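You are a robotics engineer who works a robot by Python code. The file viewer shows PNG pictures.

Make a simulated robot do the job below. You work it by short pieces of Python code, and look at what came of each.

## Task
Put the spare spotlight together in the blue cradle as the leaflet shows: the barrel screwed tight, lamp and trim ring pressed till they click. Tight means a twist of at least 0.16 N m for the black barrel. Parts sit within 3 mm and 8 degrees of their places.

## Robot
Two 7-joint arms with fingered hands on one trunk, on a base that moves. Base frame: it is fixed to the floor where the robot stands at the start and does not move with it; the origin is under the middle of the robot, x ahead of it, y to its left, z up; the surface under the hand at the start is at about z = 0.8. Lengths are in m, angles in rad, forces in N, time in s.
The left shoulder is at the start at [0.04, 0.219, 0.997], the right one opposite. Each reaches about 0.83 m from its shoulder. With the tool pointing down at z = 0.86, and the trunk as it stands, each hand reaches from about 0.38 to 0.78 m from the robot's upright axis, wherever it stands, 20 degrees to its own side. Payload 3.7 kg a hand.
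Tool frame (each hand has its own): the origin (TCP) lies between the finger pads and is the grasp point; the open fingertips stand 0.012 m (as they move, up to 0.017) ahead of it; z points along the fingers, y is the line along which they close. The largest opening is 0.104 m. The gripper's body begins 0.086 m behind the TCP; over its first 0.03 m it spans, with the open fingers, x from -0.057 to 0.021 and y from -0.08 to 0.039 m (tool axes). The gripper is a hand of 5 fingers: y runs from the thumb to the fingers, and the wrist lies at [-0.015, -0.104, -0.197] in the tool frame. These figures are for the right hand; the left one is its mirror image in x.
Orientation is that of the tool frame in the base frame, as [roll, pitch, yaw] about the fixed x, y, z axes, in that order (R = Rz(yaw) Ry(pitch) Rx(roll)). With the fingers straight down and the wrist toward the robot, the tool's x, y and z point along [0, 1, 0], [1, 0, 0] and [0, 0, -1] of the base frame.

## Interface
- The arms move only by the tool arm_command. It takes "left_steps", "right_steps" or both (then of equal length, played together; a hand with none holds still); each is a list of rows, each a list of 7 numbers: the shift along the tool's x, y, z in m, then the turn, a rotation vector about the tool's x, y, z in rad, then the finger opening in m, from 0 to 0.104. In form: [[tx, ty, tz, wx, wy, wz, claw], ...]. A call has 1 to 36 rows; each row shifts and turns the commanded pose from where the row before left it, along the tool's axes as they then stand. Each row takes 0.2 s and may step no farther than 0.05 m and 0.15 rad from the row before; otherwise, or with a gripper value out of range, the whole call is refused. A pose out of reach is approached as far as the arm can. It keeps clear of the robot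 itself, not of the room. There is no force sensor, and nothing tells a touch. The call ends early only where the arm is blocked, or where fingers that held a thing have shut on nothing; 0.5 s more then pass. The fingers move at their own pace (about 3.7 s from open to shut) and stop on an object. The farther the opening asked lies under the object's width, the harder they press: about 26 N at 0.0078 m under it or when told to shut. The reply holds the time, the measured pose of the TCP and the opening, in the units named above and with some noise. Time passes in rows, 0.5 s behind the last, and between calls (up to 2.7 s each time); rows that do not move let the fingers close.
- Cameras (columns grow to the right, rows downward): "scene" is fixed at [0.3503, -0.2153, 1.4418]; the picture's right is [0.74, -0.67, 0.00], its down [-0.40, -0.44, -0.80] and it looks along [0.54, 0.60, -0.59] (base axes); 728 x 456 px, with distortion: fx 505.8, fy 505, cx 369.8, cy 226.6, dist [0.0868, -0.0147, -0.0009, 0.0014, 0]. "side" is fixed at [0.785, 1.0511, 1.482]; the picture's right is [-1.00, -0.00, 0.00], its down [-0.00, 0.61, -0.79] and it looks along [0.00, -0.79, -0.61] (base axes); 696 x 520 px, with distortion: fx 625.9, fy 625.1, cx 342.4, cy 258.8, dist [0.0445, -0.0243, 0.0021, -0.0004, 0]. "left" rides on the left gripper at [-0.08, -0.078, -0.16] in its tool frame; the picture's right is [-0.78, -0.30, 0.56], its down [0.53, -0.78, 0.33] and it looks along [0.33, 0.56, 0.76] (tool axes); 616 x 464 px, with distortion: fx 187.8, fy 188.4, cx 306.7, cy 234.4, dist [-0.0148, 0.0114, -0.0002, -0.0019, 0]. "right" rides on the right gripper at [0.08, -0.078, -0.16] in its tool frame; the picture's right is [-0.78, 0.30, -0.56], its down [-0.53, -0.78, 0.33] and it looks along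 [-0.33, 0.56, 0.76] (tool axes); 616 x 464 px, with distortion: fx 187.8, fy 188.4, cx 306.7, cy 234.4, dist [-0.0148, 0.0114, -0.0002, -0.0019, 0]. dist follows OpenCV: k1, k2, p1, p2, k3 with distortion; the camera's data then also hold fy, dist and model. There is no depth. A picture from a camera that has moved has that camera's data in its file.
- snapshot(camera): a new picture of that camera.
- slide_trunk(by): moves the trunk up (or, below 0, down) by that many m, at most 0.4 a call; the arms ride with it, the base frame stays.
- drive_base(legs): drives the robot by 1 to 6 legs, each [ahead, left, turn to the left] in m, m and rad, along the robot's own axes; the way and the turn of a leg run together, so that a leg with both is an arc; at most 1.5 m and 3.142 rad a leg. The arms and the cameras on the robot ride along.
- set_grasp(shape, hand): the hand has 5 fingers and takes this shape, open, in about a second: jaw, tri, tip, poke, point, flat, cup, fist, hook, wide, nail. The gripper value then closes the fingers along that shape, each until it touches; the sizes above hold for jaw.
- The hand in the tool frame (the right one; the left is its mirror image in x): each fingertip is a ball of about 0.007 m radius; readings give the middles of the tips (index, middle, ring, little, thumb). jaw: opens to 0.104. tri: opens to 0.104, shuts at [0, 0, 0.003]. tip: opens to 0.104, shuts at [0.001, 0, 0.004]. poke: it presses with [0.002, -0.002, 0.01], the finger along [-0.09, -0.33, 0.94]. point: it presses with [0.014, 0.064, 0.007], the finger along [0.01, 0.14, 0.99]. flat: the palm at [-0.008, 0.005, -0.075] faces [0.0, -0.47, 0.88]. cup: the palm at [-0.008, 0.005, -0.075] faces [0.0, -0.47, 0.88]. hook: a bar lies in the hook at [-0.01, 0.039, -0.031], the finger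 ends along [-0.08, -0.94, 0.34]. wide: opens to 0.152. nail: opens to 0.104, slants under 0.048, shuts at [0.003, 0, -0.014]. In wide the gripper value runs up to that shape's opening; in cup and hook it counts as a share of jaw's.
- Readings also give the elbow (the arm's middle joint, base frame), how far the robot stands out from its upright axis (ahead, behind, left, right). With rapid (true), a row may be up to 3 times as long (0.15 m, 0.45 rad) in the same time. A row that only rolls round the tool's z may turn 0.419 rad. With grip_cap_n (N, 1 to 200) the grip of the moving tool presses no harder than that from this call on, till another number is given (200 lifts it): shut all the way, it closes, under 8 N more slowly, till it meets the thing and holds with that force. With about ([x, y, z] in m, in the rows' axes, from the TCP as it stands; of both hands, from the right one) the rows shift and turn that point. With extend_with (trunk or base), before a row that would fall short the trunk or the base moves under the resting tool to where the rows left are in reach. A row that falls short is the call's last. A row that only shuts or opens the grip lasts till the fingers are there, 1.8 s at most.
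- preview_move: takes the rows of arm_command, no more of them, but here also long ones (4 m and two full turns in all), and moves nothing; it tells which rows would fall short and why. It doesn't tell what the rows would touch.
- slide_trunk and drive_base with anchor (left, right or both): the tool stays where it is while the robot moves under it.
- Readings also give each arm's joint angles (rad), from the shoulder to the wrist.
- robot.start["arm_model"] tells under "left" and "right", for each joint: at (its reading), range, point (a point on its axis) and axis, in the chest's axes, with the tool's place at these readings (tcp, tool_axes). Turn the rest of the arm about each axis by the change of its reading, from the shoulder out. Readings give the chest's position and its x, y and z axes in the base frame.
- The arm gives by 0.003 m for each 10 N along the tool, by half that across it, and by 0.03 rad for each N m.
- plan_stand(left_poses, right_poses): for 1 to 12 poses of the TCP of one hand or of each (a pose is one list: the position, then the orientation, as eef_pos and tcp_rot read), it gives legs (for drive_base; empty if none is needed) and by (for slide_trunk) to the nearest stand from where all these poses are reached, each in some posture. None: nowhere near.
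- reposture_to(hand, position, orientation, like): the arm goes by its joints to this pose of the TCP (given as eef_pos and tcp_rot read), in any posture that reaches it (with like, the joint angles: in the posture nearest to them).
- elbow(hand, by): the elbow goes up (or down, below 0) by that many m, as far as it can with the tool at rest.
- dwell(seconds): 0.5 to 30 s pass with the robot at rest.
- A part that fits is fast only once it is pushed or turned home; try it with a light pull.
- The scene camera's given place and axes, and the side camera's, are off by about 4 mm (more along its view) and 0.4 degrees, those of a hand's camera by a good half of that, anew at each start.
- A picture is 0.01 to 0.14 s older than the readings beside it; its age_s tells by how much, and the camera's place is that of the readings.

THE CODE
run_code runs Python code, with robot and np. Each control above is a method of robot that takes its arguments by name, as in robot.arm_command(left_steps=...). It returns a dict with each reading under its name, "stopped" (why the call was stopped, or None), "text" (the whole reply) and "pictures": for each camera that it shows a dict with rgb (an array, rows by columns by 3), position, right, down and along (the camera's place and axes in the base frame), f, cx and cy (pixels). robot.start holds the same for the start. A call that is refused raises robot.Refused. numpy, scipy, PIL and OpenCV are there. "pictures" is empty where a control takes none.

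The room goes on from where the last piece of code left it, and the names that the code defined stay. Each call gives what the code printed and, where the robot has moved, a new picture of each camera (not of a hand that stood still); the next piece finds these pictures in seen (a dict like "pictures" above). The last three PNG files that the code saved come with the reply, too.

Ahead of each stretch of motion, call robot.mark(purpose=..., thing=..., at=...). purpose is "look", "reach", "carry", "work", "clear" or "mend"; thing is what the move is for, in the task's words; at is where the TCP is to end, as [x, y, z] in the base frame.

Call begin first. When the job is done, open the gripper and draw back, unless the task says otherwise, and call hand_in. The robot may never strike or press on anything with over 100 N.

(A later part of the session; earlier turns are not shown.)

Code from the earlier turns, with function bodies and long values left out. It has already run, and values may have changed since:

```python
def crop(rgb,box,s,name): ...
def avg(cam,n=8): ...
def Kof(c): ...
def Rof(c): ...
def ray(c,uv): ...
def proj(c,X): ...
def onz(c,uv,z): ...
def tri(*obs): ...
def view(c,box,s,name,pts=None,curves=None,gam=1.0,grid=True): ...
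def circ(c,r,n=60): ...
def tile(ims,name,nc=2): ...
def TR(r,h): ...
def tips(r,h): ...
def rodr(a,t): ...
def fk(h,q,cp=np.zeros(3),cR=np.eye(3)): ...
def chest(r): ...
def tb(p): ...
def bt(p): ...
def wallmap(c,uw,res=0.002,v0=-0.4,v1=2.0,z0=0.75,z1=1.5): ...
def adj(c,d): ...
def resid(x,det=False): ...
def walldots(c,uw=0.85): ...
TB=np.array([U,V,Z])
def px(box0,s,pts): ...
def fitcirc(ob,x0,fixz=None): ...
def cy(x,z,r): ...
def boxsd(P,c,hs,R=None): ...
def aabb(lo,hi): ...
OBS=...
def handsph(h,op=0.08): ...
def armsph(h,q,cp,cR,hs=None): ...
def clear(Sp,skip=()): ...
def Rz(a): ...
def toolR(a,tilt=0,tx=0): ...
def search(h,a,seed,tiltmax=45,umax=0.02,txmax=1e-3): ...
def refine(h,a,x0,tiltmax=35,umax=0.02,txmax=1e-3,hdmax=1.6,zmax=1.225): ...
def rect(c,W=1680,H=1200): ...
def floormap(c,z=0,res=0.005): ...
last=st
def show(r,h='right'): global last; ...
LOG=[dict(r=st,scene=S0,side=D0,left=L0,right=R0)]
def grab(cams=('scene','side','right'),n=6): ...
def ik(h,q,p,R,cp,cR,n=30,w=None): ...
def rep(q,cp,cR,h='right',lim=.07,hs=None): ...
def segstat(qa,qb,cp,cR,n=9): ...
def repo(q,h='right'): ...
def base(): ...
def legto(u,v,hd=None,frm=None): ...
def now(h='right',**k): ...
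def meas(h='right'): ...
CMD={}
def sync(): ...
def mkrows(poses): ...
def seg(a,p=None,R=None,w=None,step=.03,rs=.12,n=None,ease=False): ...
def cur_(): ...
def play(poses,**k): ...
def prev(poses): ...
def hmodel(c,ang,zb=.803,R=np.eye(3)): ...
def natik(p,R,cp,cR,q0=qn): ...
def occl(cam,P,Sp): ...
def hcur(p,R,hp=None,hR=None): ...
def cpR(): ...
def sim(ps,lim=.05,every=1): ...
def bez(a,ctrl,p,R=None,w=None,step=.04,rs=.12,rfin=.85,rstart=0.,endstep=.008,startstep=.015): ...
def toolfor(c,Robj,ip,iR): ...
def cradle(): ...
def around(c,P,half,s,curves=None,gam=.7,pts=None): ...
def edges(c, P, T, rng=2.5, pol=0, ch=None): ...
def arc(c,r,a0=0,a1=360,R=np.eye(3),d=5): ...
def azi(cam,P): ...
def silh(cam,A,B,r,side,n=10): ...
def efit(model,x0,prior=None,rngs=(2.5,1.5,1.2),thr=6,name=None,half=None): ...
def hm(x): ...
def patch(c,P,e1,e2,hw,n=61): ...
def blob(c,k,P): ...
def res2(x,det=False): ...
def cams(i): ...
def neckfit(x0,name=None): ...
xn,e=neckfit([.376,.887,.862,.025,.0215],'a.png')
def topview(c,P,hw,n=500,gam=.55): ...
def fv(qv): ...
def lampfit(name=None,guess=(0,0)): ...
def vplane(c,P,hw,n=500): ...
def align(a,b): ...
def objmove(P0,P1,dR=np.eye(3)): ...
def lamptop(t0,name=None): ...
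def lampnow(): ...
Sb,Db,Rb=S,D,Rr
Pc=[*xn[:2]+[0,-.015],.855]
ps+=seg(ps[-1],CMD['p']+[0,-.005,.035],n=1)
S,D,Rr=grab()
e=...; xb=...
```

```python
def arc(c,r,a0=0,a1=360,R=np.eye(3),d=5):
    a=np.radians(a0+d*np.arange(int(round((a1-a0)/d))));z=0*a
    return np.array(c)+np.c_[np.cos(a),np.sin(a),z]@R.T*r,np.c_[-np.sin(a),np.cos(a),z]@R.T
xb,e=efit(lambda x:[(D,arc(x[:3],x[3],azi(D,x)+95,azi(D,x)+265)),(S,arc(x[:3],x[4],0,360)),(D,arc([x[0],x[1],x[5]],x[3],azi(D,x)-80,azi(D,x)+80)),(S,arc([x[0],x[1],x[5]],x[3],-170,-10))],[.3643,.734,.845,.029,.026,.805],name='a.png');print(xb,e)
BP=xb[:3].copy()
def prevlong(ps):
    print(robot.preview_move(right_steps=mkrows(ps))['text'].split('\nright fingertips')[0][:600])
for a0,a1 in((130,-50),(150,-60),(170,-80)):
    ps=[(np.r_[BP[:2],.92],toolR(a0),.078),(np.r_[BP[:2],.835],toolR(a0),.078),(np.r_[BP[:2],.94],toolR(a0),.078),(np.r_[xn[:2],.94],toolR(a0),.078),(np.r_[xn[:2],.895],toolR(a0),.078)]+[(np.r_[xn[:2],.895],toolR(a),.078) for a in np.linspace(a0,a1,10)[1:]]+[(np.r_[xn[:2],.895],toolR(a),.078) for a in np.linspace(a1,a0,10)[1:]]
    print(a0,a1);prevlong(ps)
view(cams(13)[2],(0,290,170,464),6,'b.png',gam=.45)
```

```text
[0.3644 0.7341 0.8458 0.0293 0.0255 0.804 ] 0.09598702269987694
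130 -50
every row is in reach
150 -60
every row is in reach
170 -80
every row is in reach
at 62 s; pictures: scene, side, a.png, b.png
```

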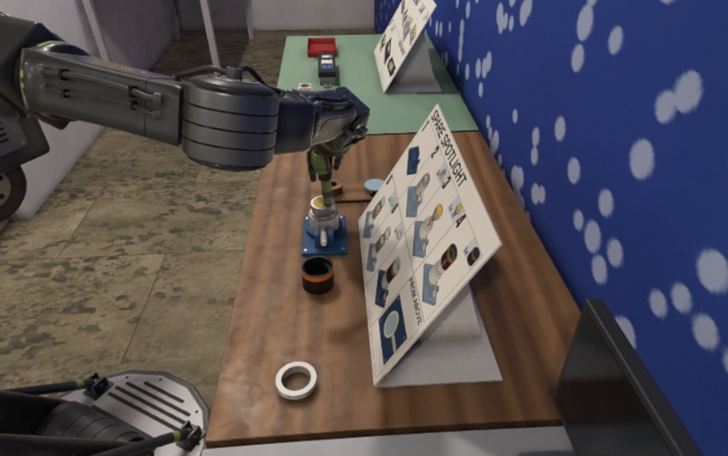

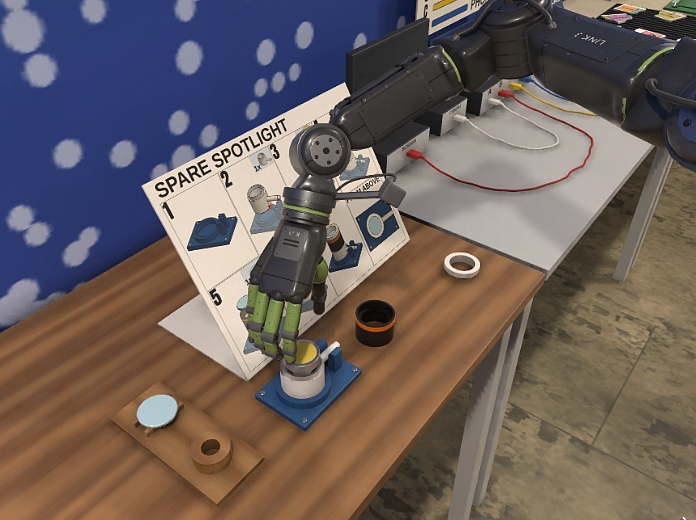

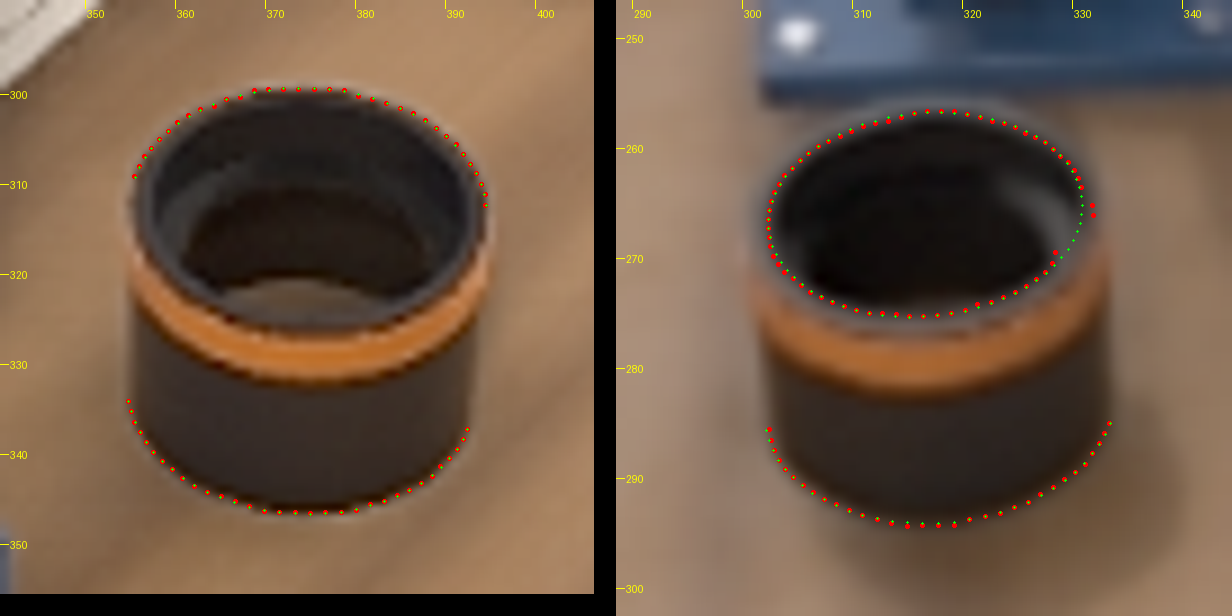

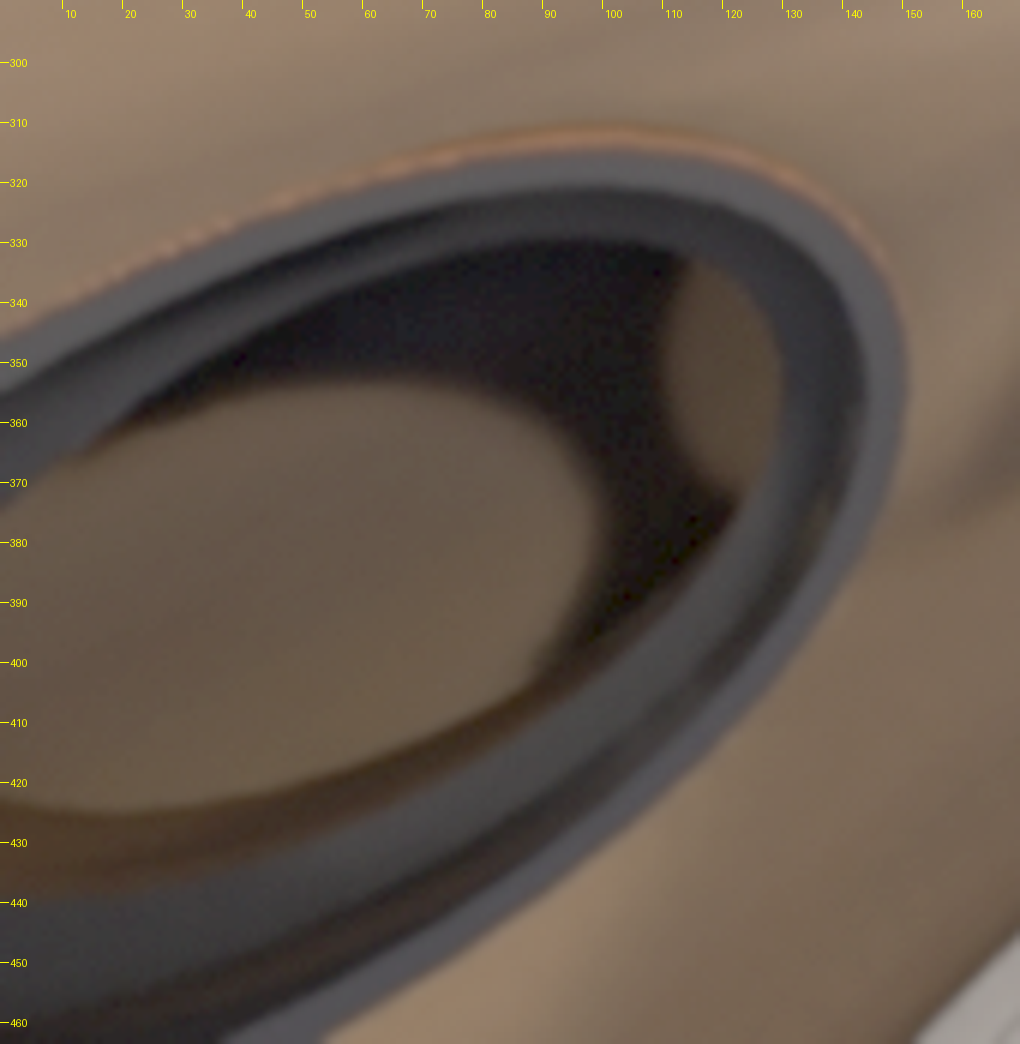

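```python
OBS.pop('lamp',None);OBS.pop('asm',None)
def simq(q,ps,cp,cR):
    Q=[np.array(q)];E=0
    for p,R,w in ps:
        q,e=ik('right',q,p,R,cp,cR);Q.append(q);E=max(E,e)
    return np.array(Q),E
def lower(q,cp,cR,z):
    p,R=fk('right',q,cp,cR)[:2]
    for i in range(400):
        pp,RR,pts,axs,_=fk('right',q,cp,cR)
        if abs(pts[3][2]-z)<.003: break
        J=np.r_[np.cross(axs,pp-pts).T,axs.T];n=np.linalg.svd(J)[2][-1]
        g=fk('right',q+n*1e-3,cp,cR)[2][3][2]-pts[3][2]; q,_=ik('right',q+n*.015*np.sign(g*(z-pts[3][2])),p,R,cp,cR)
    return q
ra=[e['r'] for e in LOG if abs(e['r']['time_s']-51.0)<.05][0];rb=[e['r'] for e in LOG if abs(e['r']['time_s']-52.8)<.05][0]
f=lambda r:(tb(TR(r,'right')[0]),TB@TR(r,'right')[1],.05)
print(simq(ra['right_joint angles'],seg(f(ra),*f(rb),n=20),*cpR())[0][-1],rb['right_joint angles'])
def trial(B,ze,a0=140,a1=-50,zc=1.223):
    cp0,cR0=cpR();q=np.array(last['right_joint angles']);b=base()
    for t in np.linspace(0,1,15):
        bb=b*(1-t)+np.array([B[0],B[1],np.radians(B[2])])*t;cp=np.r_[bb[:2],1.223*(1-t)+zc*t];cR=Rz(bb[2]);q,_=ik('right',q,*meas(),cp,cR)
    if ze: q=lower(q,cp,cR,ze)
    print(B,ze,zc,q.round(2))
    a=cur_()
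    for n,p,R in [('over',np.r_[BP[:2],.91],toolR(a0)),('pick',np.r_[BP[:2],.835],toolR(a0)),('place',np.r_[xn[:2],.9],toolR(a0))]:
        ps=seg(a,p,R,n=15);Q,E=simq(q,ps,cp,cR);q=Q[-1];a=ps[-1];print('  ',n,q.round(2),round(E,4),rep(q,cp,cR,lim=.05))
    for k in range(3):
        ang=np.linspace(a0,a1,39)[::1 if k%2==0 else -1]
        Q,E=simq(q,[(a[0],toolR(x),0) for x in ang],cp,cR);q=Q[-1]
        print('   stroke',q.round(2),round(E,4),'rate',(np.abs(np.diff(Q,axis=0)).max(0)/np.radians(5)).round(1),'q2max %.2f q6 %.2f %.2f'%(Q[:,1].max(),Q[:,5].max(),Q[:,5].min()),rep(q,cp,cR,lim=.05))
trial((-.193,.761,58.7),1.09);trial((-.2,.84,38),None);trial((-.2,.84,38),1.1);trial((-.193,.761,58.7),None,zc=1.12);trial((-.193,.66,58.7),None)
```

```text
[ 0.5711  1.5462 -0.836   1.713   2.0509 -0.8676 -0.9007] [0.559, 1.557, -0.831, 1.723, 2.059, -0.857, -0.904]
(-0.193, 0.761, 58.7) 1.09 1.223 [-0.08  1.14  0.14  1.68  1.63 -1.21 -0.81]
   over [-0.51  1.09  0.62  1.59  1.81 -1.68 -1.61] 0.0 ({}, array([0.232, 0.486, 1.098]))
   pick [-0.42  1.04  0.39  1.47  1.74 -1.56 -1.75] 0.0 ({'leaf': ('thumb', 0.044), 'table': ('fing', 0.021)}, array([0.228, 0.497, 1.076]))
   place [ 0.33  1.01 -0.13  1.4   1.65 -1.63 -1.43] 0.0 ({}, array([0.281, 0.605, 1.068]))
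   stroke [ 0.44 -0.02  0.33  1.78 -0.91 -2.01  1.12] 0.0 rate [0.7 3.2 2.  0.5 3.7 0.7 2.8] q2max 1.06 q6 -1.10 -2.01 ({}, array([0.095, 0.809, 0.945]))
   stroke [ 0.35  0.73  0.21  1.4   1.31 -1.93 -1.46] 0.0 rate [0.4 0.3 0.5 0.5 0.9 0.4 0.9] q2max 0.73 q6 -1.60 -2.01 ({}, array([0.249, 0.652, 1.012]))
   stroke [ 0.44 -0.01  0.33  1.78 -0.91 -2.01  1.12] 0.0 rate [0.4 0.4 0.5 0.5 0.9 0.4 0.9] q2max 0.73 q6 -1.58 -2.01 ({}, array([0.095, 0.809, 0.945]))
(-0.2, 0.84, 38) None 1.223 [ 0.81  1.06 -0.85  1.46  1.78 -1.19 -0.98]
   over [ 0.72  1.24 -0.82  1.34  1.98 -1.59 -1.8 ] 0.0 ({}, array([0.216, 0.512, 1.146]))
   pick [ 0.64  1.14 -0.86  1.21  1.93 -1.5  -1.92] 0.0 ({'leaf': ('thumb', 0.044), 'table': ('fing', 0.021)}, array([0.216, 0.528, 1.115]))
   place [ 0.96  0.85 -0.91  1.14  1.79 -1.59 -1.61] 0.0 ({}, array([0.254, 0.628, 1.107]))
   stroke [ 1.07  0.75 -1.26  1.65  0.73 -2.01  2.28] 0.0 rate [1.4 0.4 1.9 0.5 1.5 0.9 1.9] q2max 1.18 q6 -0.85 -2.01 ({}, array([0.261, 0.667, 1.11 ]))
   stroke [ 1.21  0.92 -1.39  1.14  2.07 -1.42 -1.68] 0.0 rate [0.2 0.4 0.2 0.5 1.5 0.9 2.1] q2max 1.25 q6 -0.65 -2.01 ({}, array([0.268, 0.622, 1.154]))
   stroke [ 1.11  0.75 -1.33  1.65  0.77 -1.98  2.31] 0.0 rate [0.1 0.4 0.3 0.5 1.5 0.9 2.2] q2max 1.25 q6 -0.64 -1.98 ({}, array([0.264, 0.667, 1.119]))
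(-0.2, 0.84, 38) 1.1 1.223 [ 0.74  1.02 -0.72  1.46  1.71 -1.25 -0.97]
   over [ 0.64  1.21 -0.68  1.34  1.92 -1.64 -1.78] 0.0 ({}, array([0.213, 0.513, 1.134]))
   pick [ 0.57  1.11 -0.72  1.21  1.86 -1.54 -1.91] 0.0 ({'leaf': ('thumb', 0.044), 'table': ('fing', 0.021)}, array([0.211, 0.53 , 1.103]))
   place [ 0.91  0.82 -0.8   1.14  1.72 -1.64 -1.6 ] 0.0 ({}, array([0.25 , 0.632, 1.095]))
   stroke [ 1.07  0.75 -1.26  1.65  0.73 -2.01  2.28] 0.0 rate [2.2 1.1 3.2 0.5 2.7 0.8 3.1] q2max 1.13 q6 -0.91 -2.01 ({}, array([0.261, 0.667, 1.11 ]))
   stroke [ 1.21  0.92 -1.39  1.14  2.07 -1.42 -1.68] 0.0 rate [0.2 0.4 0.2 0.5 1.5 0.9 2.1] q2max 1.25 q6 -0.65 -2.01 ({}, array([0.268, 0.622, 1.154]))
   stroke [ 1.11  0.75 -1.33  1.65  0.77 -1.98  2.31] 0.0 rate [0.1 0.4 0.3 0.5 1.5 0.9 2.2] q2max 1.25 q6 -0.64 -1.98 ({}, array([0.264, 0.667, 1.119]))
(-0.193, 0.761, 58.7) None 1.12 [ 0.63  1.62 -0.71  1.75  2.07 -1.01 -0.79]
   over [ 0.68  1.89 -1.    1.67  2.47 -1.34 -1.79] 0.0 ({}, array([0.253, 0.483, 1.193]))
   pick [ 0.63  1.8  -1.14  1.63  2.45 -1.19 -1.9 ] 0.0 ({'leaf': ('thumb', 0.044), 'table': ('fing', 0.021)}, array([0.269, 0.496, 1.168]))
   place [ 0.88  1.36 -0.8   1.49  2.06 -1.5  -1.35] 0.0 ({}, array([0.313, 0.581, 1.079]))
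   stroke [ 1.68  1.12 -1.78  1.86  1.25 -2.01  2.58] 0.0 rate [2.3 0.5 2.6 0.5 1.2 1.1 2. ] q2max 1.72 q6 -0.73 -2.01 ({}, array([0.331, 0.669, 1.133]))
   stroke [ 1.75  1.4  -1.86  1.49  2.25 -1.35 -1.45] 0.0 rate [0.1 0.4 0.1 0.5 1.1 0.7 1.7] q2max 1.69 q6 -0.88 -2.01 ({}, array([0.316, 0.581, 1.128]))
   stroke [ 1.68  1.12 -1.79  1.86  1.25 -2.01  2.58] 0.0 rate [0.1 0.4 0.1 0.5 1.1 0.7 1.7] q2max 1.69 q6 -0.88 -2.01 ({}, array([0.331, 0.669, 1.134]))
(-0.193, 0.66, 58.7) None 1.223 [ 0.74  1.19 -0.84  1.51  1.73 -0.99 -0.7 ]
   over [ 0.5   1.48 -0.79  1.54  2.17 -1.23 -1.6 ] 0.0 ({}, array([0.3  , 0.444, 1.192]))
   pick [ 0.43  1.35 -0.84  1.41  2.13 -1.15 -1.71] 0.0 ({'leaf': ('thumb', 0.044), 'table': ('fing', 0.021)}, array([0.3  , 0.46 , 1.154]))
   place [ 0.9   0.97 -0.87  1.16  1.83 -1.41 -1.42] 0.0 ({}, array([0.313, 0.582, 1.115]))
   stroke [ 1.16  0.75 -1.33  1.42  0.9  -2.    2.47] 0.0 rate [1.3 0.4 1.9 0.6 1.6 0.9 1.9] q2max 1.25 q6 -0.79 -2.01 ({}, array([0.305, 0.666, 1.13 ]))
   stroke [ 1.22  1.05 -1.44  1.16  2.15 -1.23 -1.5 ] 0.0 rate [0.1 0.4 0.2 0.6 1.6 0.8 2.3] q2max 1.30 q6 -0.61 -2.00 ({}, array([0.327, 0.582, 1.166]))
   stroke [ 1.2   0.76 -1.39  1.42  0.94 -1.98  2.49] 0.0 rate [0.2 0.4 0.3 0.6 1.6 0.8 2.3] q2max 1.30 q6 -0.60 -1.98 ({}, array([0.307, 0.667, 1.138]))
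at 62 s; pictures: none, as the robot has not moved
```

```python
def trial2(B,a0=140,a1=-40):
    q=np.array(last['right_joint angles']);cp=np.r_[B[:2],1.223];cR=Rz(np.radians(B[2]));a=(*fk('right',q,cp,cR)[:2],.08)
    SpL=armsph('left',last['left_joint angles'],cp,cR)[2]
    print(B,a[0],'occl',[occl(D,np.array(P),SpL) for P in([.376,.888,.89],[.494,1.04,.826],[.364,.734,.83],[.336,.518,.82])])
    for n,p,R in [('over',np.r_[BP[:2],.89],toolR(a0)),('pick',np.r_[BP[:2],.835],toolR(a0)),('place',np.r_[xn[:2],.9],toolR(a0))]:
        ps=seg(a,p,R,n=15);Q,E=simq(q,ps,cp,cR);q=Q[-1];a=ps[-1];print('  ',n,q.round(2),round(E,4),rep(q,cp,cR,lim=.05))
    for k in range(3):
        ang=np.linspace(a0,a1,37)[::1 if k%2==0 else -1]
        Q,E=simq(q,[(a[0],toolR(x),0) for x in ang],cp,cR);q=Q[-1]
        print('   stroke',q.round(2),round(E,4),'rate',(np.abs(np.diff(Q,axis=0)).max(0)/np.radians(5)).round(1),'q2max %.2f q6 %.2f %.2f'%(Q[:,1].max(),Q[:,5].max(),Q[:,5].min()))
    a=(a[0],toolR(a1),0)
    for n,p,R in [('lens',np.r_[.494,1.04,.826],toolR(0)),('place',np.r_[xn[:2],.9],toolR(30)),('ring',np.r_[.336,.518,.817],toolR(10))]:
        ps=seg(a,p,R,n=15);Q,E=simq(q,ps,cp,cR);q=Q[-1];a=ps[-1];print('  ',n,q.round(2),round(E,4),rep(q,cp,cR,lim=.05))
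trial2((-.21,.80,42));trial2((-.22,.77,44))
```

```text
(-0.21, 0.8, 42) [0.3637 0.7487 0.9166] occl [0.39, 0.37, 0.31, 0.17]
   over [ 0.69  1.23 -0.82  1.31  1.98 -1.52 -1.79] 0.0 ({}, array([0.226, 0.502, 1.14 ]))
   pick [ 0.63  1.15 -0.85  1.2   1.95 -1.46 -1.88] 0.0 ({'leaf': ('thumb', 0.044), 'table': ('fing', 0.021)}, array([0.225, 0.515, 1.117]))
   place [ 0.98  0.84 -0.91  1.09  1.79 -1.57 -1.59] 0.0 ({}, array([0.259, 0.623, 1.109]))
   stroke [ 0.93  0.73 -1.07  1.65  0.55 -2.    2.06] 0.0 rate [1.3 0.4 1.8 0.6 1.5 0.8 1.8] q2max 1.17 q6 -0.84 -2.01
   stroke [ 1.1   0.89 -1.17  1.09  1.95 -1.47 -1.62] 0.0 rate [0.2 0.4 0.2 0.6 1.3 0.8 2. ] q2max 1.22 q6 -0.73 -2.00
   stroke [ 0.97  0.74 -1.12  1.65  0.59 -1.98  2.09] 0.0 rate [0.2 0.4 0.2 0.6 1.3 0.8 2. ] q2max 1.22 q6 -0.72 -1.98
   lens [ 1.13  0.31 -1.26  0.62  0.56 -1.06  1.27] 0.0 ({'table': ('thumb', 0.012)}, array([0.227, 0.793, 1.099]))
   place [ 0.97  1.15 -1.26  1.91  0.68 -1.09  1.14] 0.0 ({}, array([0.246, 0.536, 1.146]))
   ring [ 0.79  1.87 -1.88  1.91 -0.25 -0.38  2.21] 0.0 ({'leaf': ('fing', 0.048), 'table': ('fing', 0.003)}, array([0.129, 0.395, 1.272]))
(-0.22, 0.77, 44) [0.3551 0.7388 0.9166] occl [0.45, 0.47, 0.5, 0.37]
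   over [ 0.71  1.2  -0.83  1.27  1.97 -1.53 -1.76] 0.0 ({}, array([0.229, 0.496, 1.135]))
   pick [ 0.66  1.12 -0.85  1.16  1.94 -1.46 -1.86] 0.0 ({'leaf': ('thumb', 0.044), 'table': ('fing', 0.021)}, array([0.228, 0.51 , 1.113]))
   place [ 1.01  0.8  -0.92  0.99  1.77 -1.58 -1.61] 0.0 ({}, array([0.257, 0.626, 1.111]))
   stroke [ 0.94  0.68 -1.03  1.55  0.52 -2.    2.03] 0.0 rate [1.4 0.4 2.  0.6 1.8 0.8 2. ] q2max 1.13 q6 -0.86 -2.01
   stroke [ 1.11  0.84 -1.13  0.99  1.92 -1.5  -1.63] 0.0 rate [0.2 0.4 0.2 0.6 1.3 0.8 1.9] q2max 1.17 q6 -0.76 -2.00
   stroke [ 0.97  0.7  -1.09  1.55  0.56 -1.98  2.06] 0.0 rate [0.2 0.4 0.2 0.6 1.3 0.8 2. ] q2max 1.18 q6 -0.75 -1.98
   lens [ 1.21  0.09 -1.19  0.13  0.58 -0.87  1.1 ] 0.0002 ({'table': ('thumb', 0.012)}, array([0.183, 0.84 , 1.119]))
   place [ 0.95  1.1  -1.2   1.85  0.68 -1.12  1.12] 0.0 ({}, array([0.247, 0.535, 1.136]))
   ring [ 0.66  1.84 -1.76  1.94 -0.21 -0.44  2.23] 0.0 ({'leaf': ('fing', 0.048), 'table': ('thumb', 0.003)}, array([0.144, 0.385, 1.274]))
at 62 s; pictures: none, as the robot has not moved
```

```python
robot.mark(purpose='reach',thing='black barrel',at=bt([*BP[:2],.833]).tolist())
r=robot.drive_base(legs=[legto(-.2,.80,41.5)]);show(r);sync()
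S,D,Rr=grab()
xlt,e=efit(lambda x:[(c,arc(x[:3],x[3]),0,[0,-1,1]) for c in(S,D)],[*xn[:2],.883,.020],thr=18);print('lamp',xlt,e)
Pc=[*xn[:2]+[0,-.01],.855]
tile([around(S,Pc,30,10),around(D,Pc,43,7),around(Rr,Pc,43,7)],'a.png',3)
RB=toolR(140);pB=np.r_[BP[:2],.8335]-RB@[-.0015,.0005,0]
ps=bez(cur_(),[pB+[0,0,.08]],pB,RB,.08,step=.02,rfin=.7,startstep=.01);print(len(ps));prev(ps);sim(ps)
```

```text
stopped None t 63.4 | tcp [0.3791 0.7508 0.914 ] a 87.1 z [-0.0336  0.0083 -0.9994] w 0.0794
 q [0.496, 1.557, -0.85, 1.71, 2.086, -0.773, -0.951] elbow [0.2057 0.4427 1.2135] base [-0.1953  0.8017] 41.8 chest [-0.195   0.803   1.2223]
lamp [ 12.6875 -12.4173 -18.0382   0.6492] 0.0186630394004971
12
every row is in reach
[0.376 0.748 0.913] [ 0.51  1.53 -0.84  1.67  2.11 -0.86 -1.07] 0.0 ({}, array([0.208, 0.445, 1.204]))
[0.372 0.743 0.908] [ 0.51  1.51 -0.84  1.63  2.14 -0.93 -1.2 ] 0.0 ({}, array([0.21 , 0.448, 1.199]))
[0.369 0.739 0.901] [ 0.51  1.47 -0.83  1.59  2.15 -1.01 -1.32] 0.0 ({}, array([0.213, 0.452, 1.189]))
[0.368 0.737 0.893] [ 0.52  1.43 -0.83  1.54  2.14 -1.09 -1.42] 0.0 ({}, array([0.217, 0.459, 1.179]))
[0.366 0.736 0.885] [ 0.54  1.39 -0.83  1.49  2.11 -1.18 -1.51] 0.0 ({}, array([0.221, 0.466, 1.167]))
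[0.365 0.735 0.877] [ 0.56  1.34 -0.83  1.45  2.08 -1.26 -1.6 ] 0.0 ({}, array([0.225, 0.475, 1.156]))
[0.365 0.734 0.869] [ 0.58  1.29 -0.84  1.4   2.04 -1.34 -1.69] 0.0 ({}, array([0.229, 0.484, 1.146]))
[0.364 0.733 0.861] [ 0.61  1.25 -0.85  1.35  2.   -1.41 -1.78] 0.0 ({'table': ('thumb', 0.047)}, array([0.233, 0.494, 1.136]))
[0.364 0.733 0.852] [ 0.62  1.22 -0.85  1.33  1.99 -1.43 -1.83] 0.0 ({'table': ('thumb', 0.038)}, array([0.235, 0.5  , 1.13 ]))
[0.364 0.733 0.844] [ 0.61  1.21 -0.86  1.31  1.98 -1.42 -1.84] 0.0 ({'leaf': ('thumb', 0.049), 'table': ('thumb', 0.03)}, array([0.234, 0.502, 1.127]))
[0.364 0.733 0.837] [ 0.6   1.2  -0.86  1.3   1.98 -1.42 -1.85] 0.0 ({'leaf': ('thumb', 0.045), 'table': ('thumb', 0.023)}, array([0.234, 0.503, 1.123]))
[0.364 0.733 0.834] [ 0.6   1.2  -0.86  1.29  1.98 -1.41 -1.86] 0.0 ({'leaf': ('thumb', 0.044), 'table': ('thumb', 0.019)}, array([0.234, 0.504, 1.122]))
at 63 s; pictures: scene, right, left, side, a.png
```

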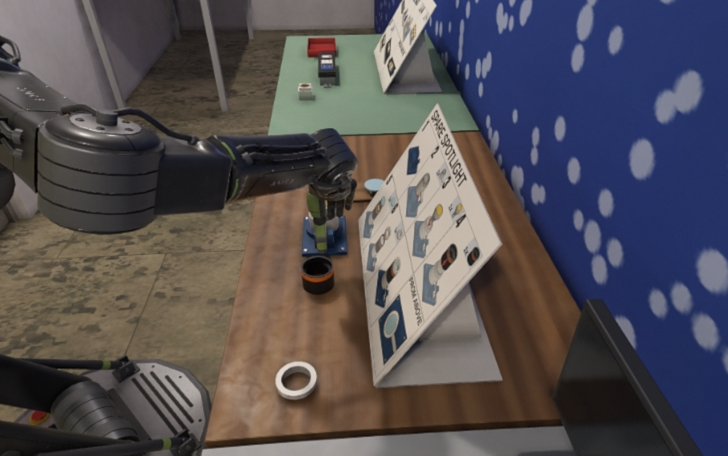

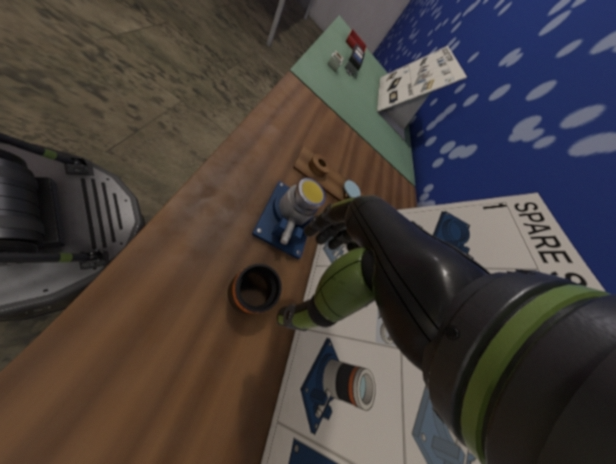

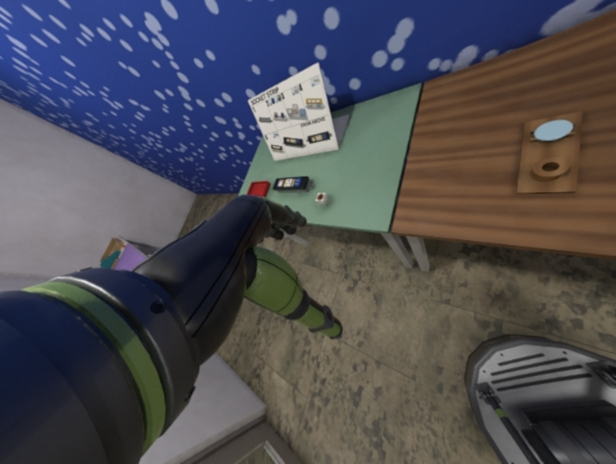

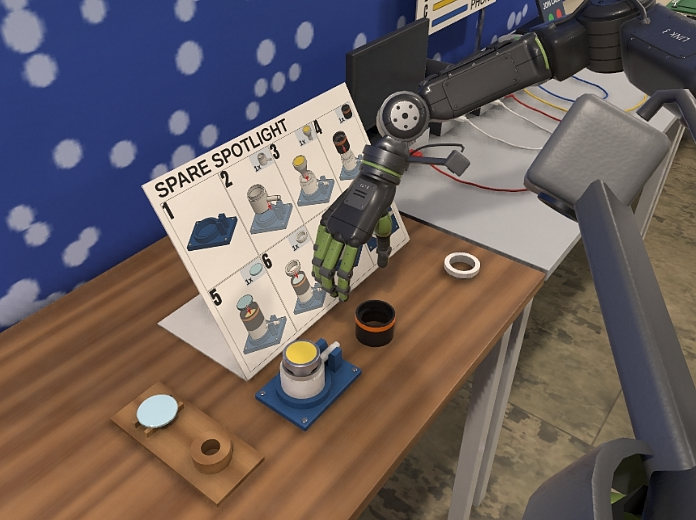

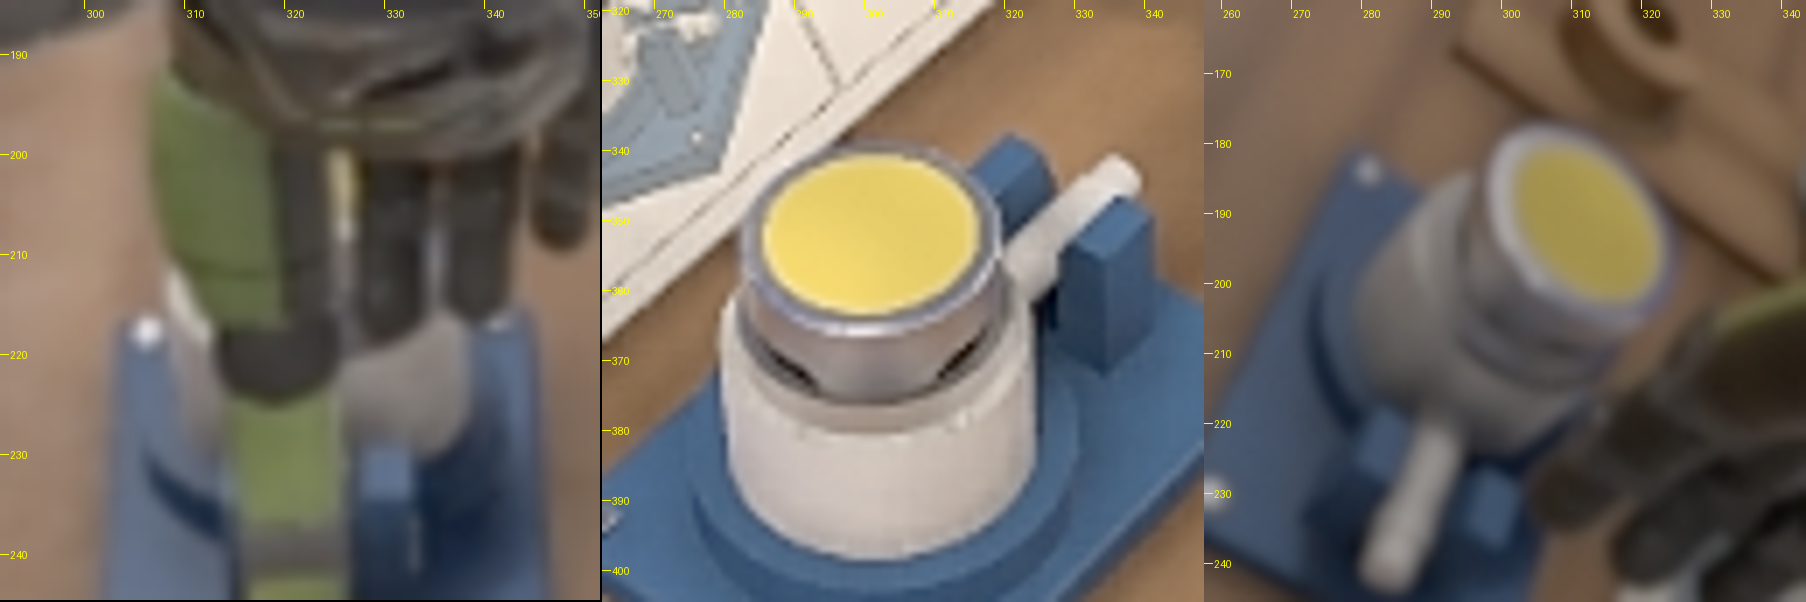

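```python
xlt,e=efit(lambda x:[(c,arc(x[:3],x[3]),0,[0,-1,1]) for c in(Rr,D)],[*xn[:2],.883,.020],thr=18);print('lamp',xlt,e)
xl3,e=efit(lambda x:[(D,arc([x[0],x[1],.8831],x[2]),0,[0,-1,1])],[*xn[:2],.020],thr=18);print('lamp',xl3,e)
Dlamp=D
pB[2]=.835
ps=bez(cur_(),[pB+[0,0,.08]],pB,RB,.08,step=.02,rfin=.7,rs=.145,startstep=.01)
r=play(ps);S,D,Rr=grab()
p,R=meas();print('barrel in tool',R.T@(BP-p))
cur=[bt(circ(BP,.0293)),bt(circ(BP,.026)),bt(circ(BP-[0,0,.0418],.0293))]
tile([around(c,BP,h,s,cur,pts=proj(c,tips(last,'right')),gam=.5) for c,h,s in((Rr,55,6),(D,47,7),(S,33,10))],'a.png',3)
```

```text
lamp [0.3764 0.8868 0.8817 0.0197] 0.18277762397361164
lamp [0.3754 0.8877 0.0198] 0.02182164955952543
stopped None t 65.6 | tcp [0.3633 0.7316 0.8352] a 139.9 z [-0.0052  0.0057 -1.    ] w 0.0813
 q [0.574, 1.199, -0.834, 1.295, 1.976, -1.419, -1.861] elbow [0.2344 0.5036 1.125 ] base [-0.1953  0.8018] 41.8 chest [-0.1948  0.8031  1.2223]
 meas-cmd mm [-0.5 -1.   0.2] deg [ 0.32  0.3  -0.08] ({'leaf': ('thumb', 0.046), 'table': ('thumb', 0.021)}, array([0.233, 0.502, 1.121]))
["right joints allow a turn about the tool's z of: [1.047, -1.571]"]
barrel in tool [-0.0026  0.0009 -0.0106]
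at 66 s; pictures: scene, right, side, a.png
```

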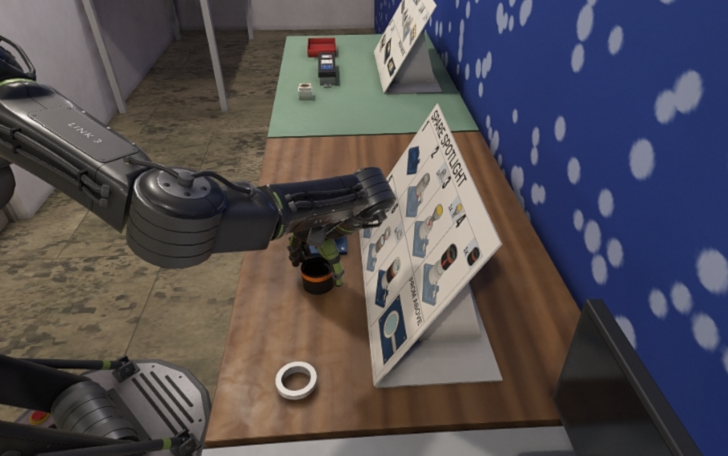

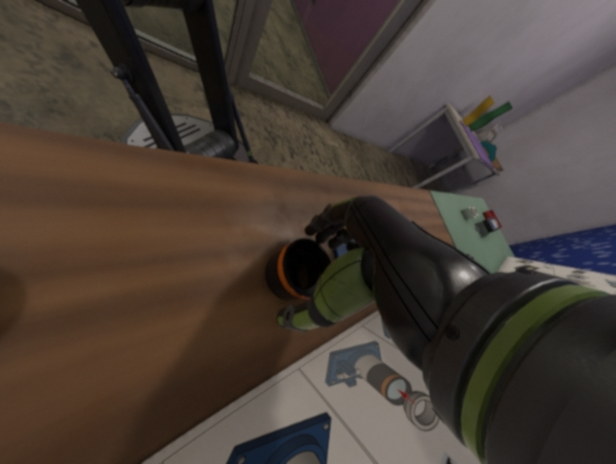

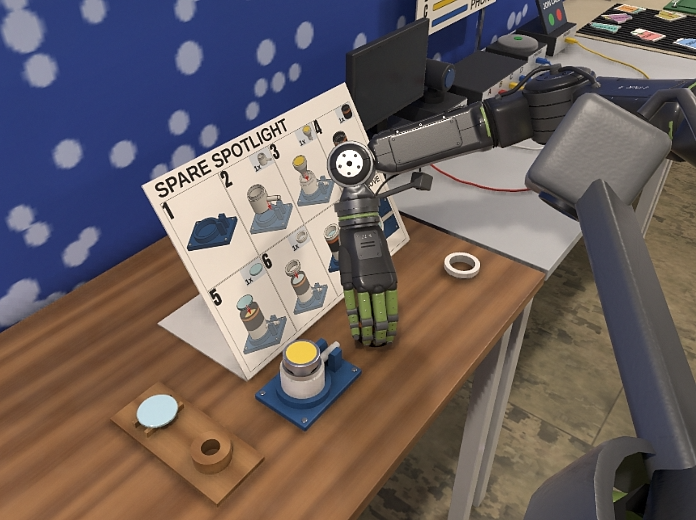

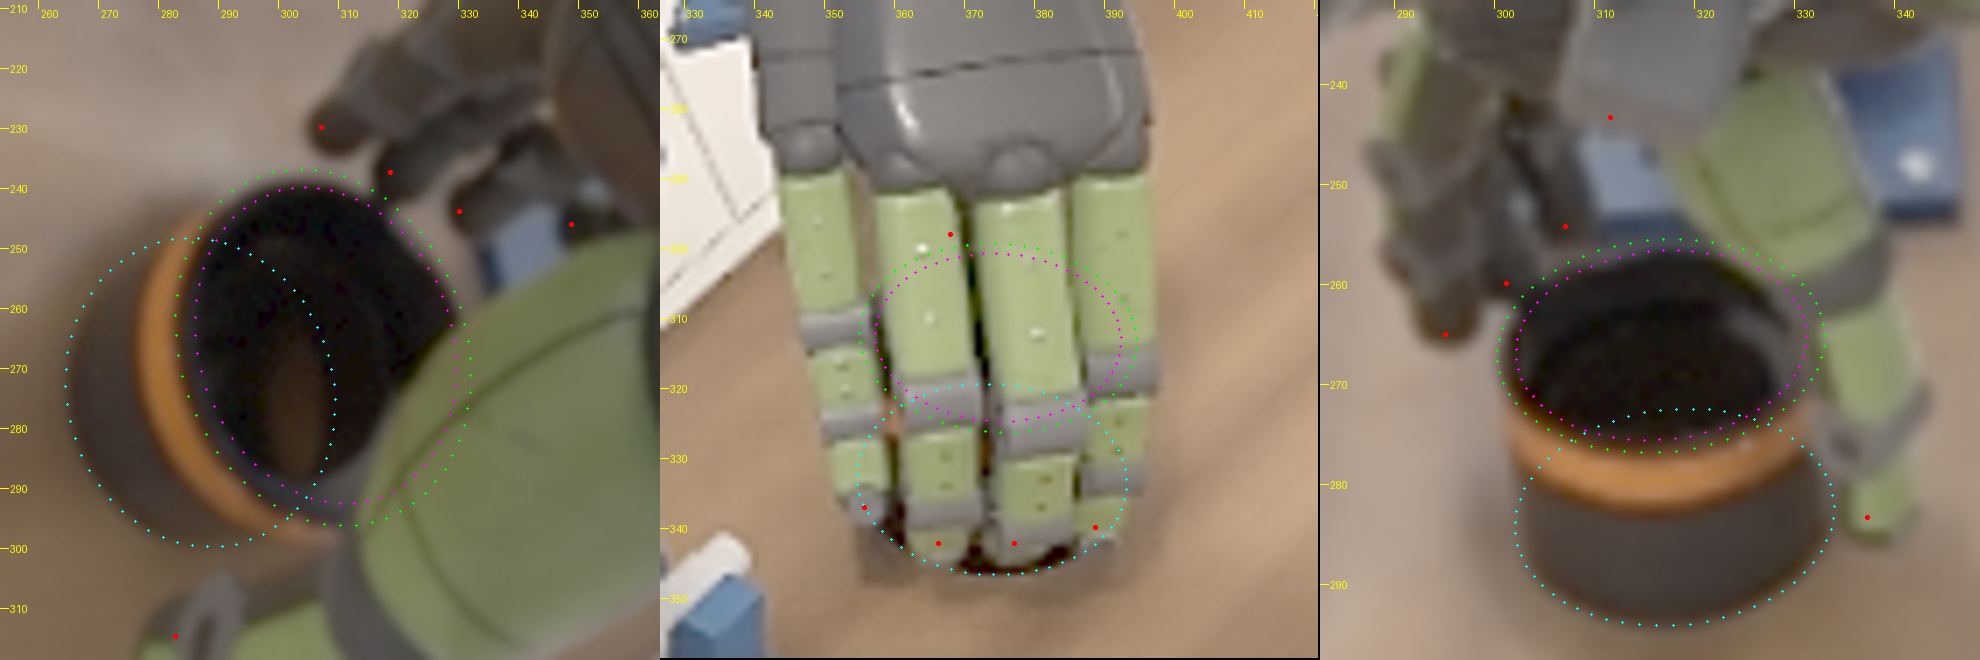

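```python
r=play(seg(cur_(),w=.044,n=1));S,D,Rr=grab()
def barrelfit(t0,name=None,useD=False,fixz=False):
    def m(x):
        b=x[:3]-[0,0,.0418];aR=azi(Rr,t0)
        o=[(Rr,arc(b,.0293,aR-65,aR+65)),(Rr,arc(x[:3]-[0,0,.0017],.0299,aR-60,aR+60),0,[1,0,-1]),(Rr,arc(x[:3]-[0,0,.0105],.0299,aR-60,aR+60),0,[-1,0,1]),(S,arc(b,.0293,-170,-10)),(S,arc(x[:3]-[0,0,.0105],.0299,-160,-50),0,[-1,0,1])]
        if useD: o.append((D,arc(b,.0293,azi(D,t0)-useD,azi(D,t0)+useD)))
        return o
    return efit(m,t0,name=name,thr=5)
xb2,e=barrelfit(BP,'a.png');p,R=meas();print(xb2,e,(xb2-BP)*1000,R.T@(xb2-p))
bin_p=R.T@(np.r_[xb2[:2],BP[2]]-p);bin_R=R.T.copy();Rb=Rr
AX=np.array([.3754,.8876])
robot.mark(purpose='carry',thing='black barrel',at=bt([*AX,.895]).tolist())
pT,RT=objmove(np.r_[xb2[:2],BP[2]],[*AX,.8925+.0418])
ps=bez(cur_(),[CMD['p']+[0,0,.11],CMD['p']+[0,0,.125],pT+[0,0,.03]],pT,step=.035,startstep=.008,endstep=.006)
print([q[0].round(3).tolist() for q in ps])
```

```text
stopped None t 67.1 | tcp [0.3633 0.7316 0.8353] a 139.9 z [-0.0049  0.0028 -1.    ] w 0.0463
 q [0.574, 1.201, -0.834, 1.297, 1.976, -1.417, -1.859] elbow [0.2318 0.5024 1.1207] base [-0.1953  0.8018] 41.8 chest [-0.1949  0.803   1.2223]
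 meas-cmd mm [-0.5 -1.   0.3] deg [ 0.16  0.28 -0.13] ({'leaf': ('thumb', 0.046), 'table': ('thumb', 0.021)}, array([0.233, 0.502, 1.122]))
["right joints allow a turn about the tool's z of: [1.047, -1.571]"]
[0.3651 0.7346 0.8455] 0.19520393512849693 [ 0.7082  0.4697 -0.3879] [-0.0034  0.0006 -0.0102]
[[0.364, 0.733, 0.842], [0.364, 0.733, 0.86], [0.364, 0.734, 0.888], [0.364, 0.742, 0.918], [0.366, 0.764, 0.939], [0.368, 0.794, 0.947], [0.37, 0.825, 0.947], [0.372, 0.853, 0.943], [0.373, 0.874, 0.936], [0.374, 0.884, 0.928], [0.374, 0.886, 0.923]]
at 67 s; pictures: scene, right, side, a.png
```

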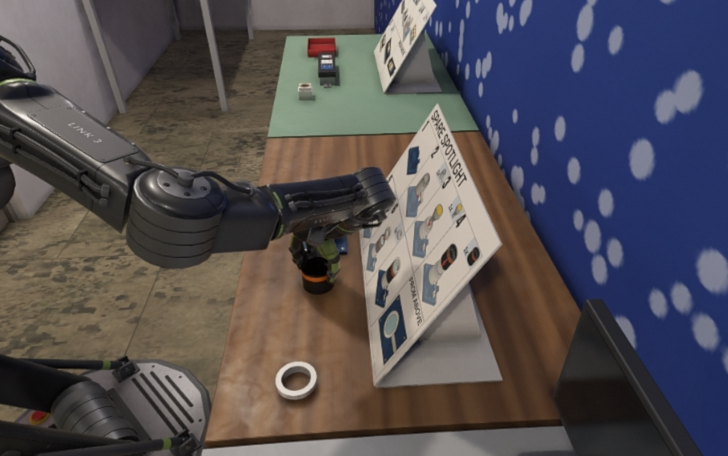

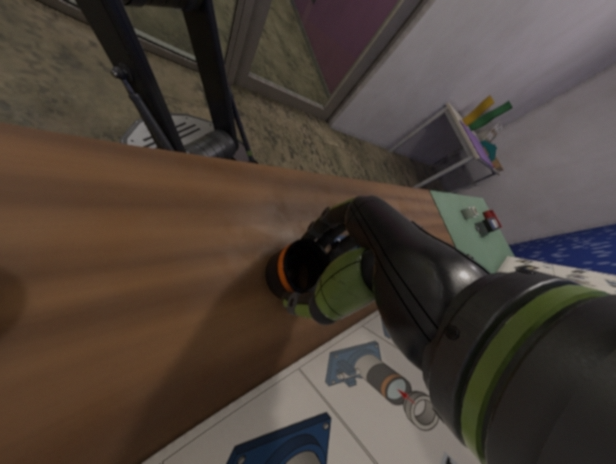

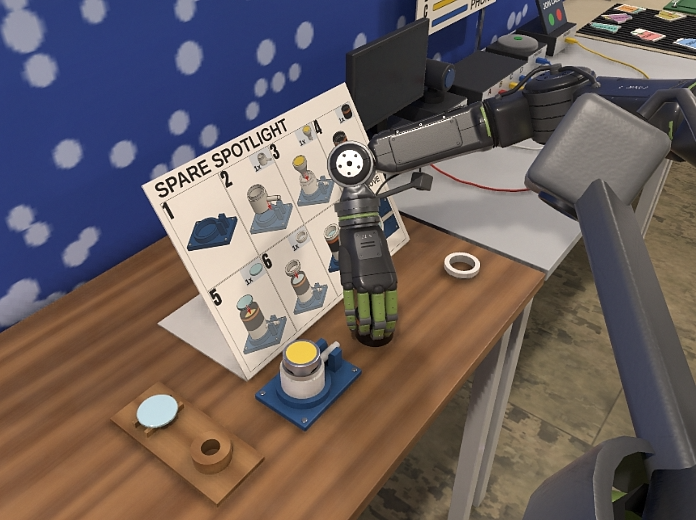

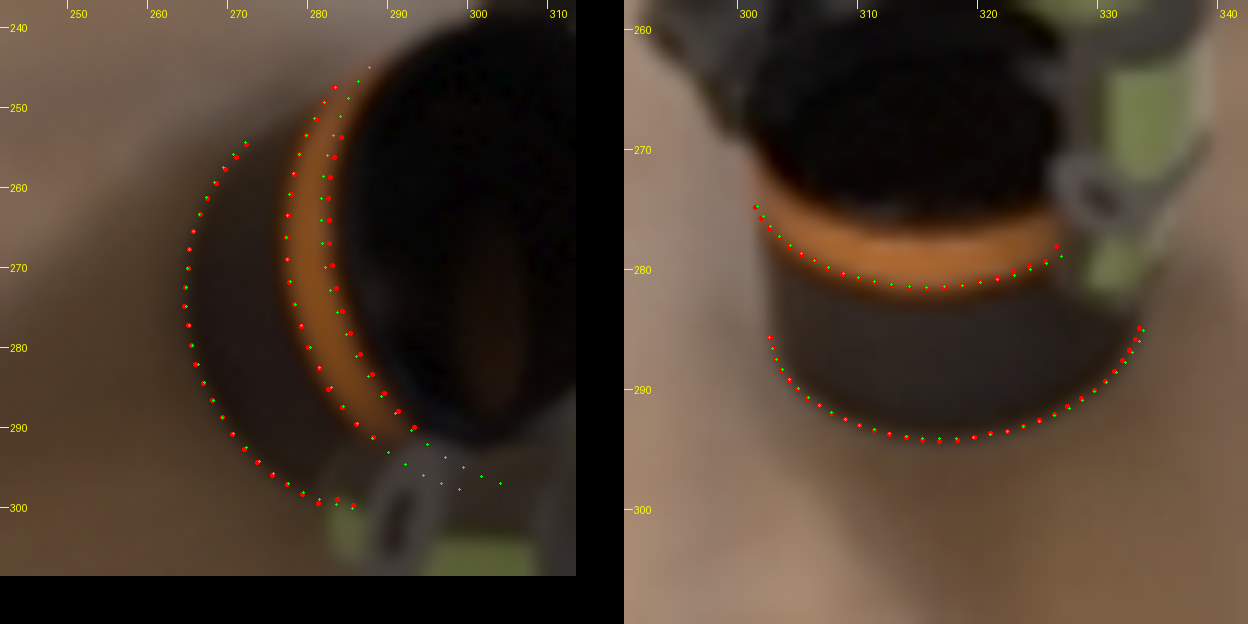

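```python
print(last['right_fingertips'])
ps=[(p,R,.041) for p,R,w in ps]
r=play(ps);S,D,Rr=grab();print(last['right_fingertips'])
p,R=meas();t0=p+R@bin_p
xb2,e=barrelfit(t0,'a.png',useD=45);print(t0,xb2,e,(xb2[:2]-AX)*1000,R.T@(xb2-p))
cur=[bt(circ(xb2,.0293)),bt(circ(xb2-[0,0,.0418],.0293)),bt(circ([*AX,.882],.0245)),bt(circ([*AX,.8565],.029))]
tile([around(c,xb2-[0,0,.04],h,s,cur,gam=.5) for c,h,s in((Rr,55,6),(D,47,7),(S,33,10))],'b.png',3)
tile([view(Rb,(245,225,345,315),7,None,gam=.45),view(Rr,(245,225,345,315),7,None,gam=.45)],'c.png')
```

```text
[[0.0067, 0.0328, 0.0043], [-0.0111, 0.0335, 0.0038], [-0.0269, 0.0266, 0.0011], [-0.0432, 0.027, -0.0124], [0.0004, -0.0326, 0.0034]]
stopped None t 69.8 | tcp [0.375  0.8851 0.9231] a 139.9 z [-0.0011 -0.0004 -1.    ] w 0.0469
 q [0.942, 0.895, -0.846, 1.244, 1.792, -1.59, -1.492] elbow [0.2706 0.6043 1.113 ] base [-0.1953  0.8018] 41.8 chest [-0.195   0.8038  1.2234]
 meas-cmd mm [ 0.9 -0.5 -0.4] deg [-0.02  0.06 -0.08] ({}, array([0.27 , 0.606, 1.111]))
["right joints allow a turn about the tool's z of: [4.014, -1.745]"]
[[0.0062, 0.0319, 0.0039], [-0.0111, 0.0335, 0.0038], [-0.0278, 0.0239, 0.0001], [-0.0432, 0.027, -0.0124], [-0.0004, -0.0341, 0.0033]]
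[0.3767 0.8881 0.9336] [0.3768 0.8881 0.9315] 0.3332168587762752 [1.3801 0.5387] [-0.0035  0.0006 -0.0084]
at 70 s; pictures: scene, right, side, a.png, b.png, c.png
```

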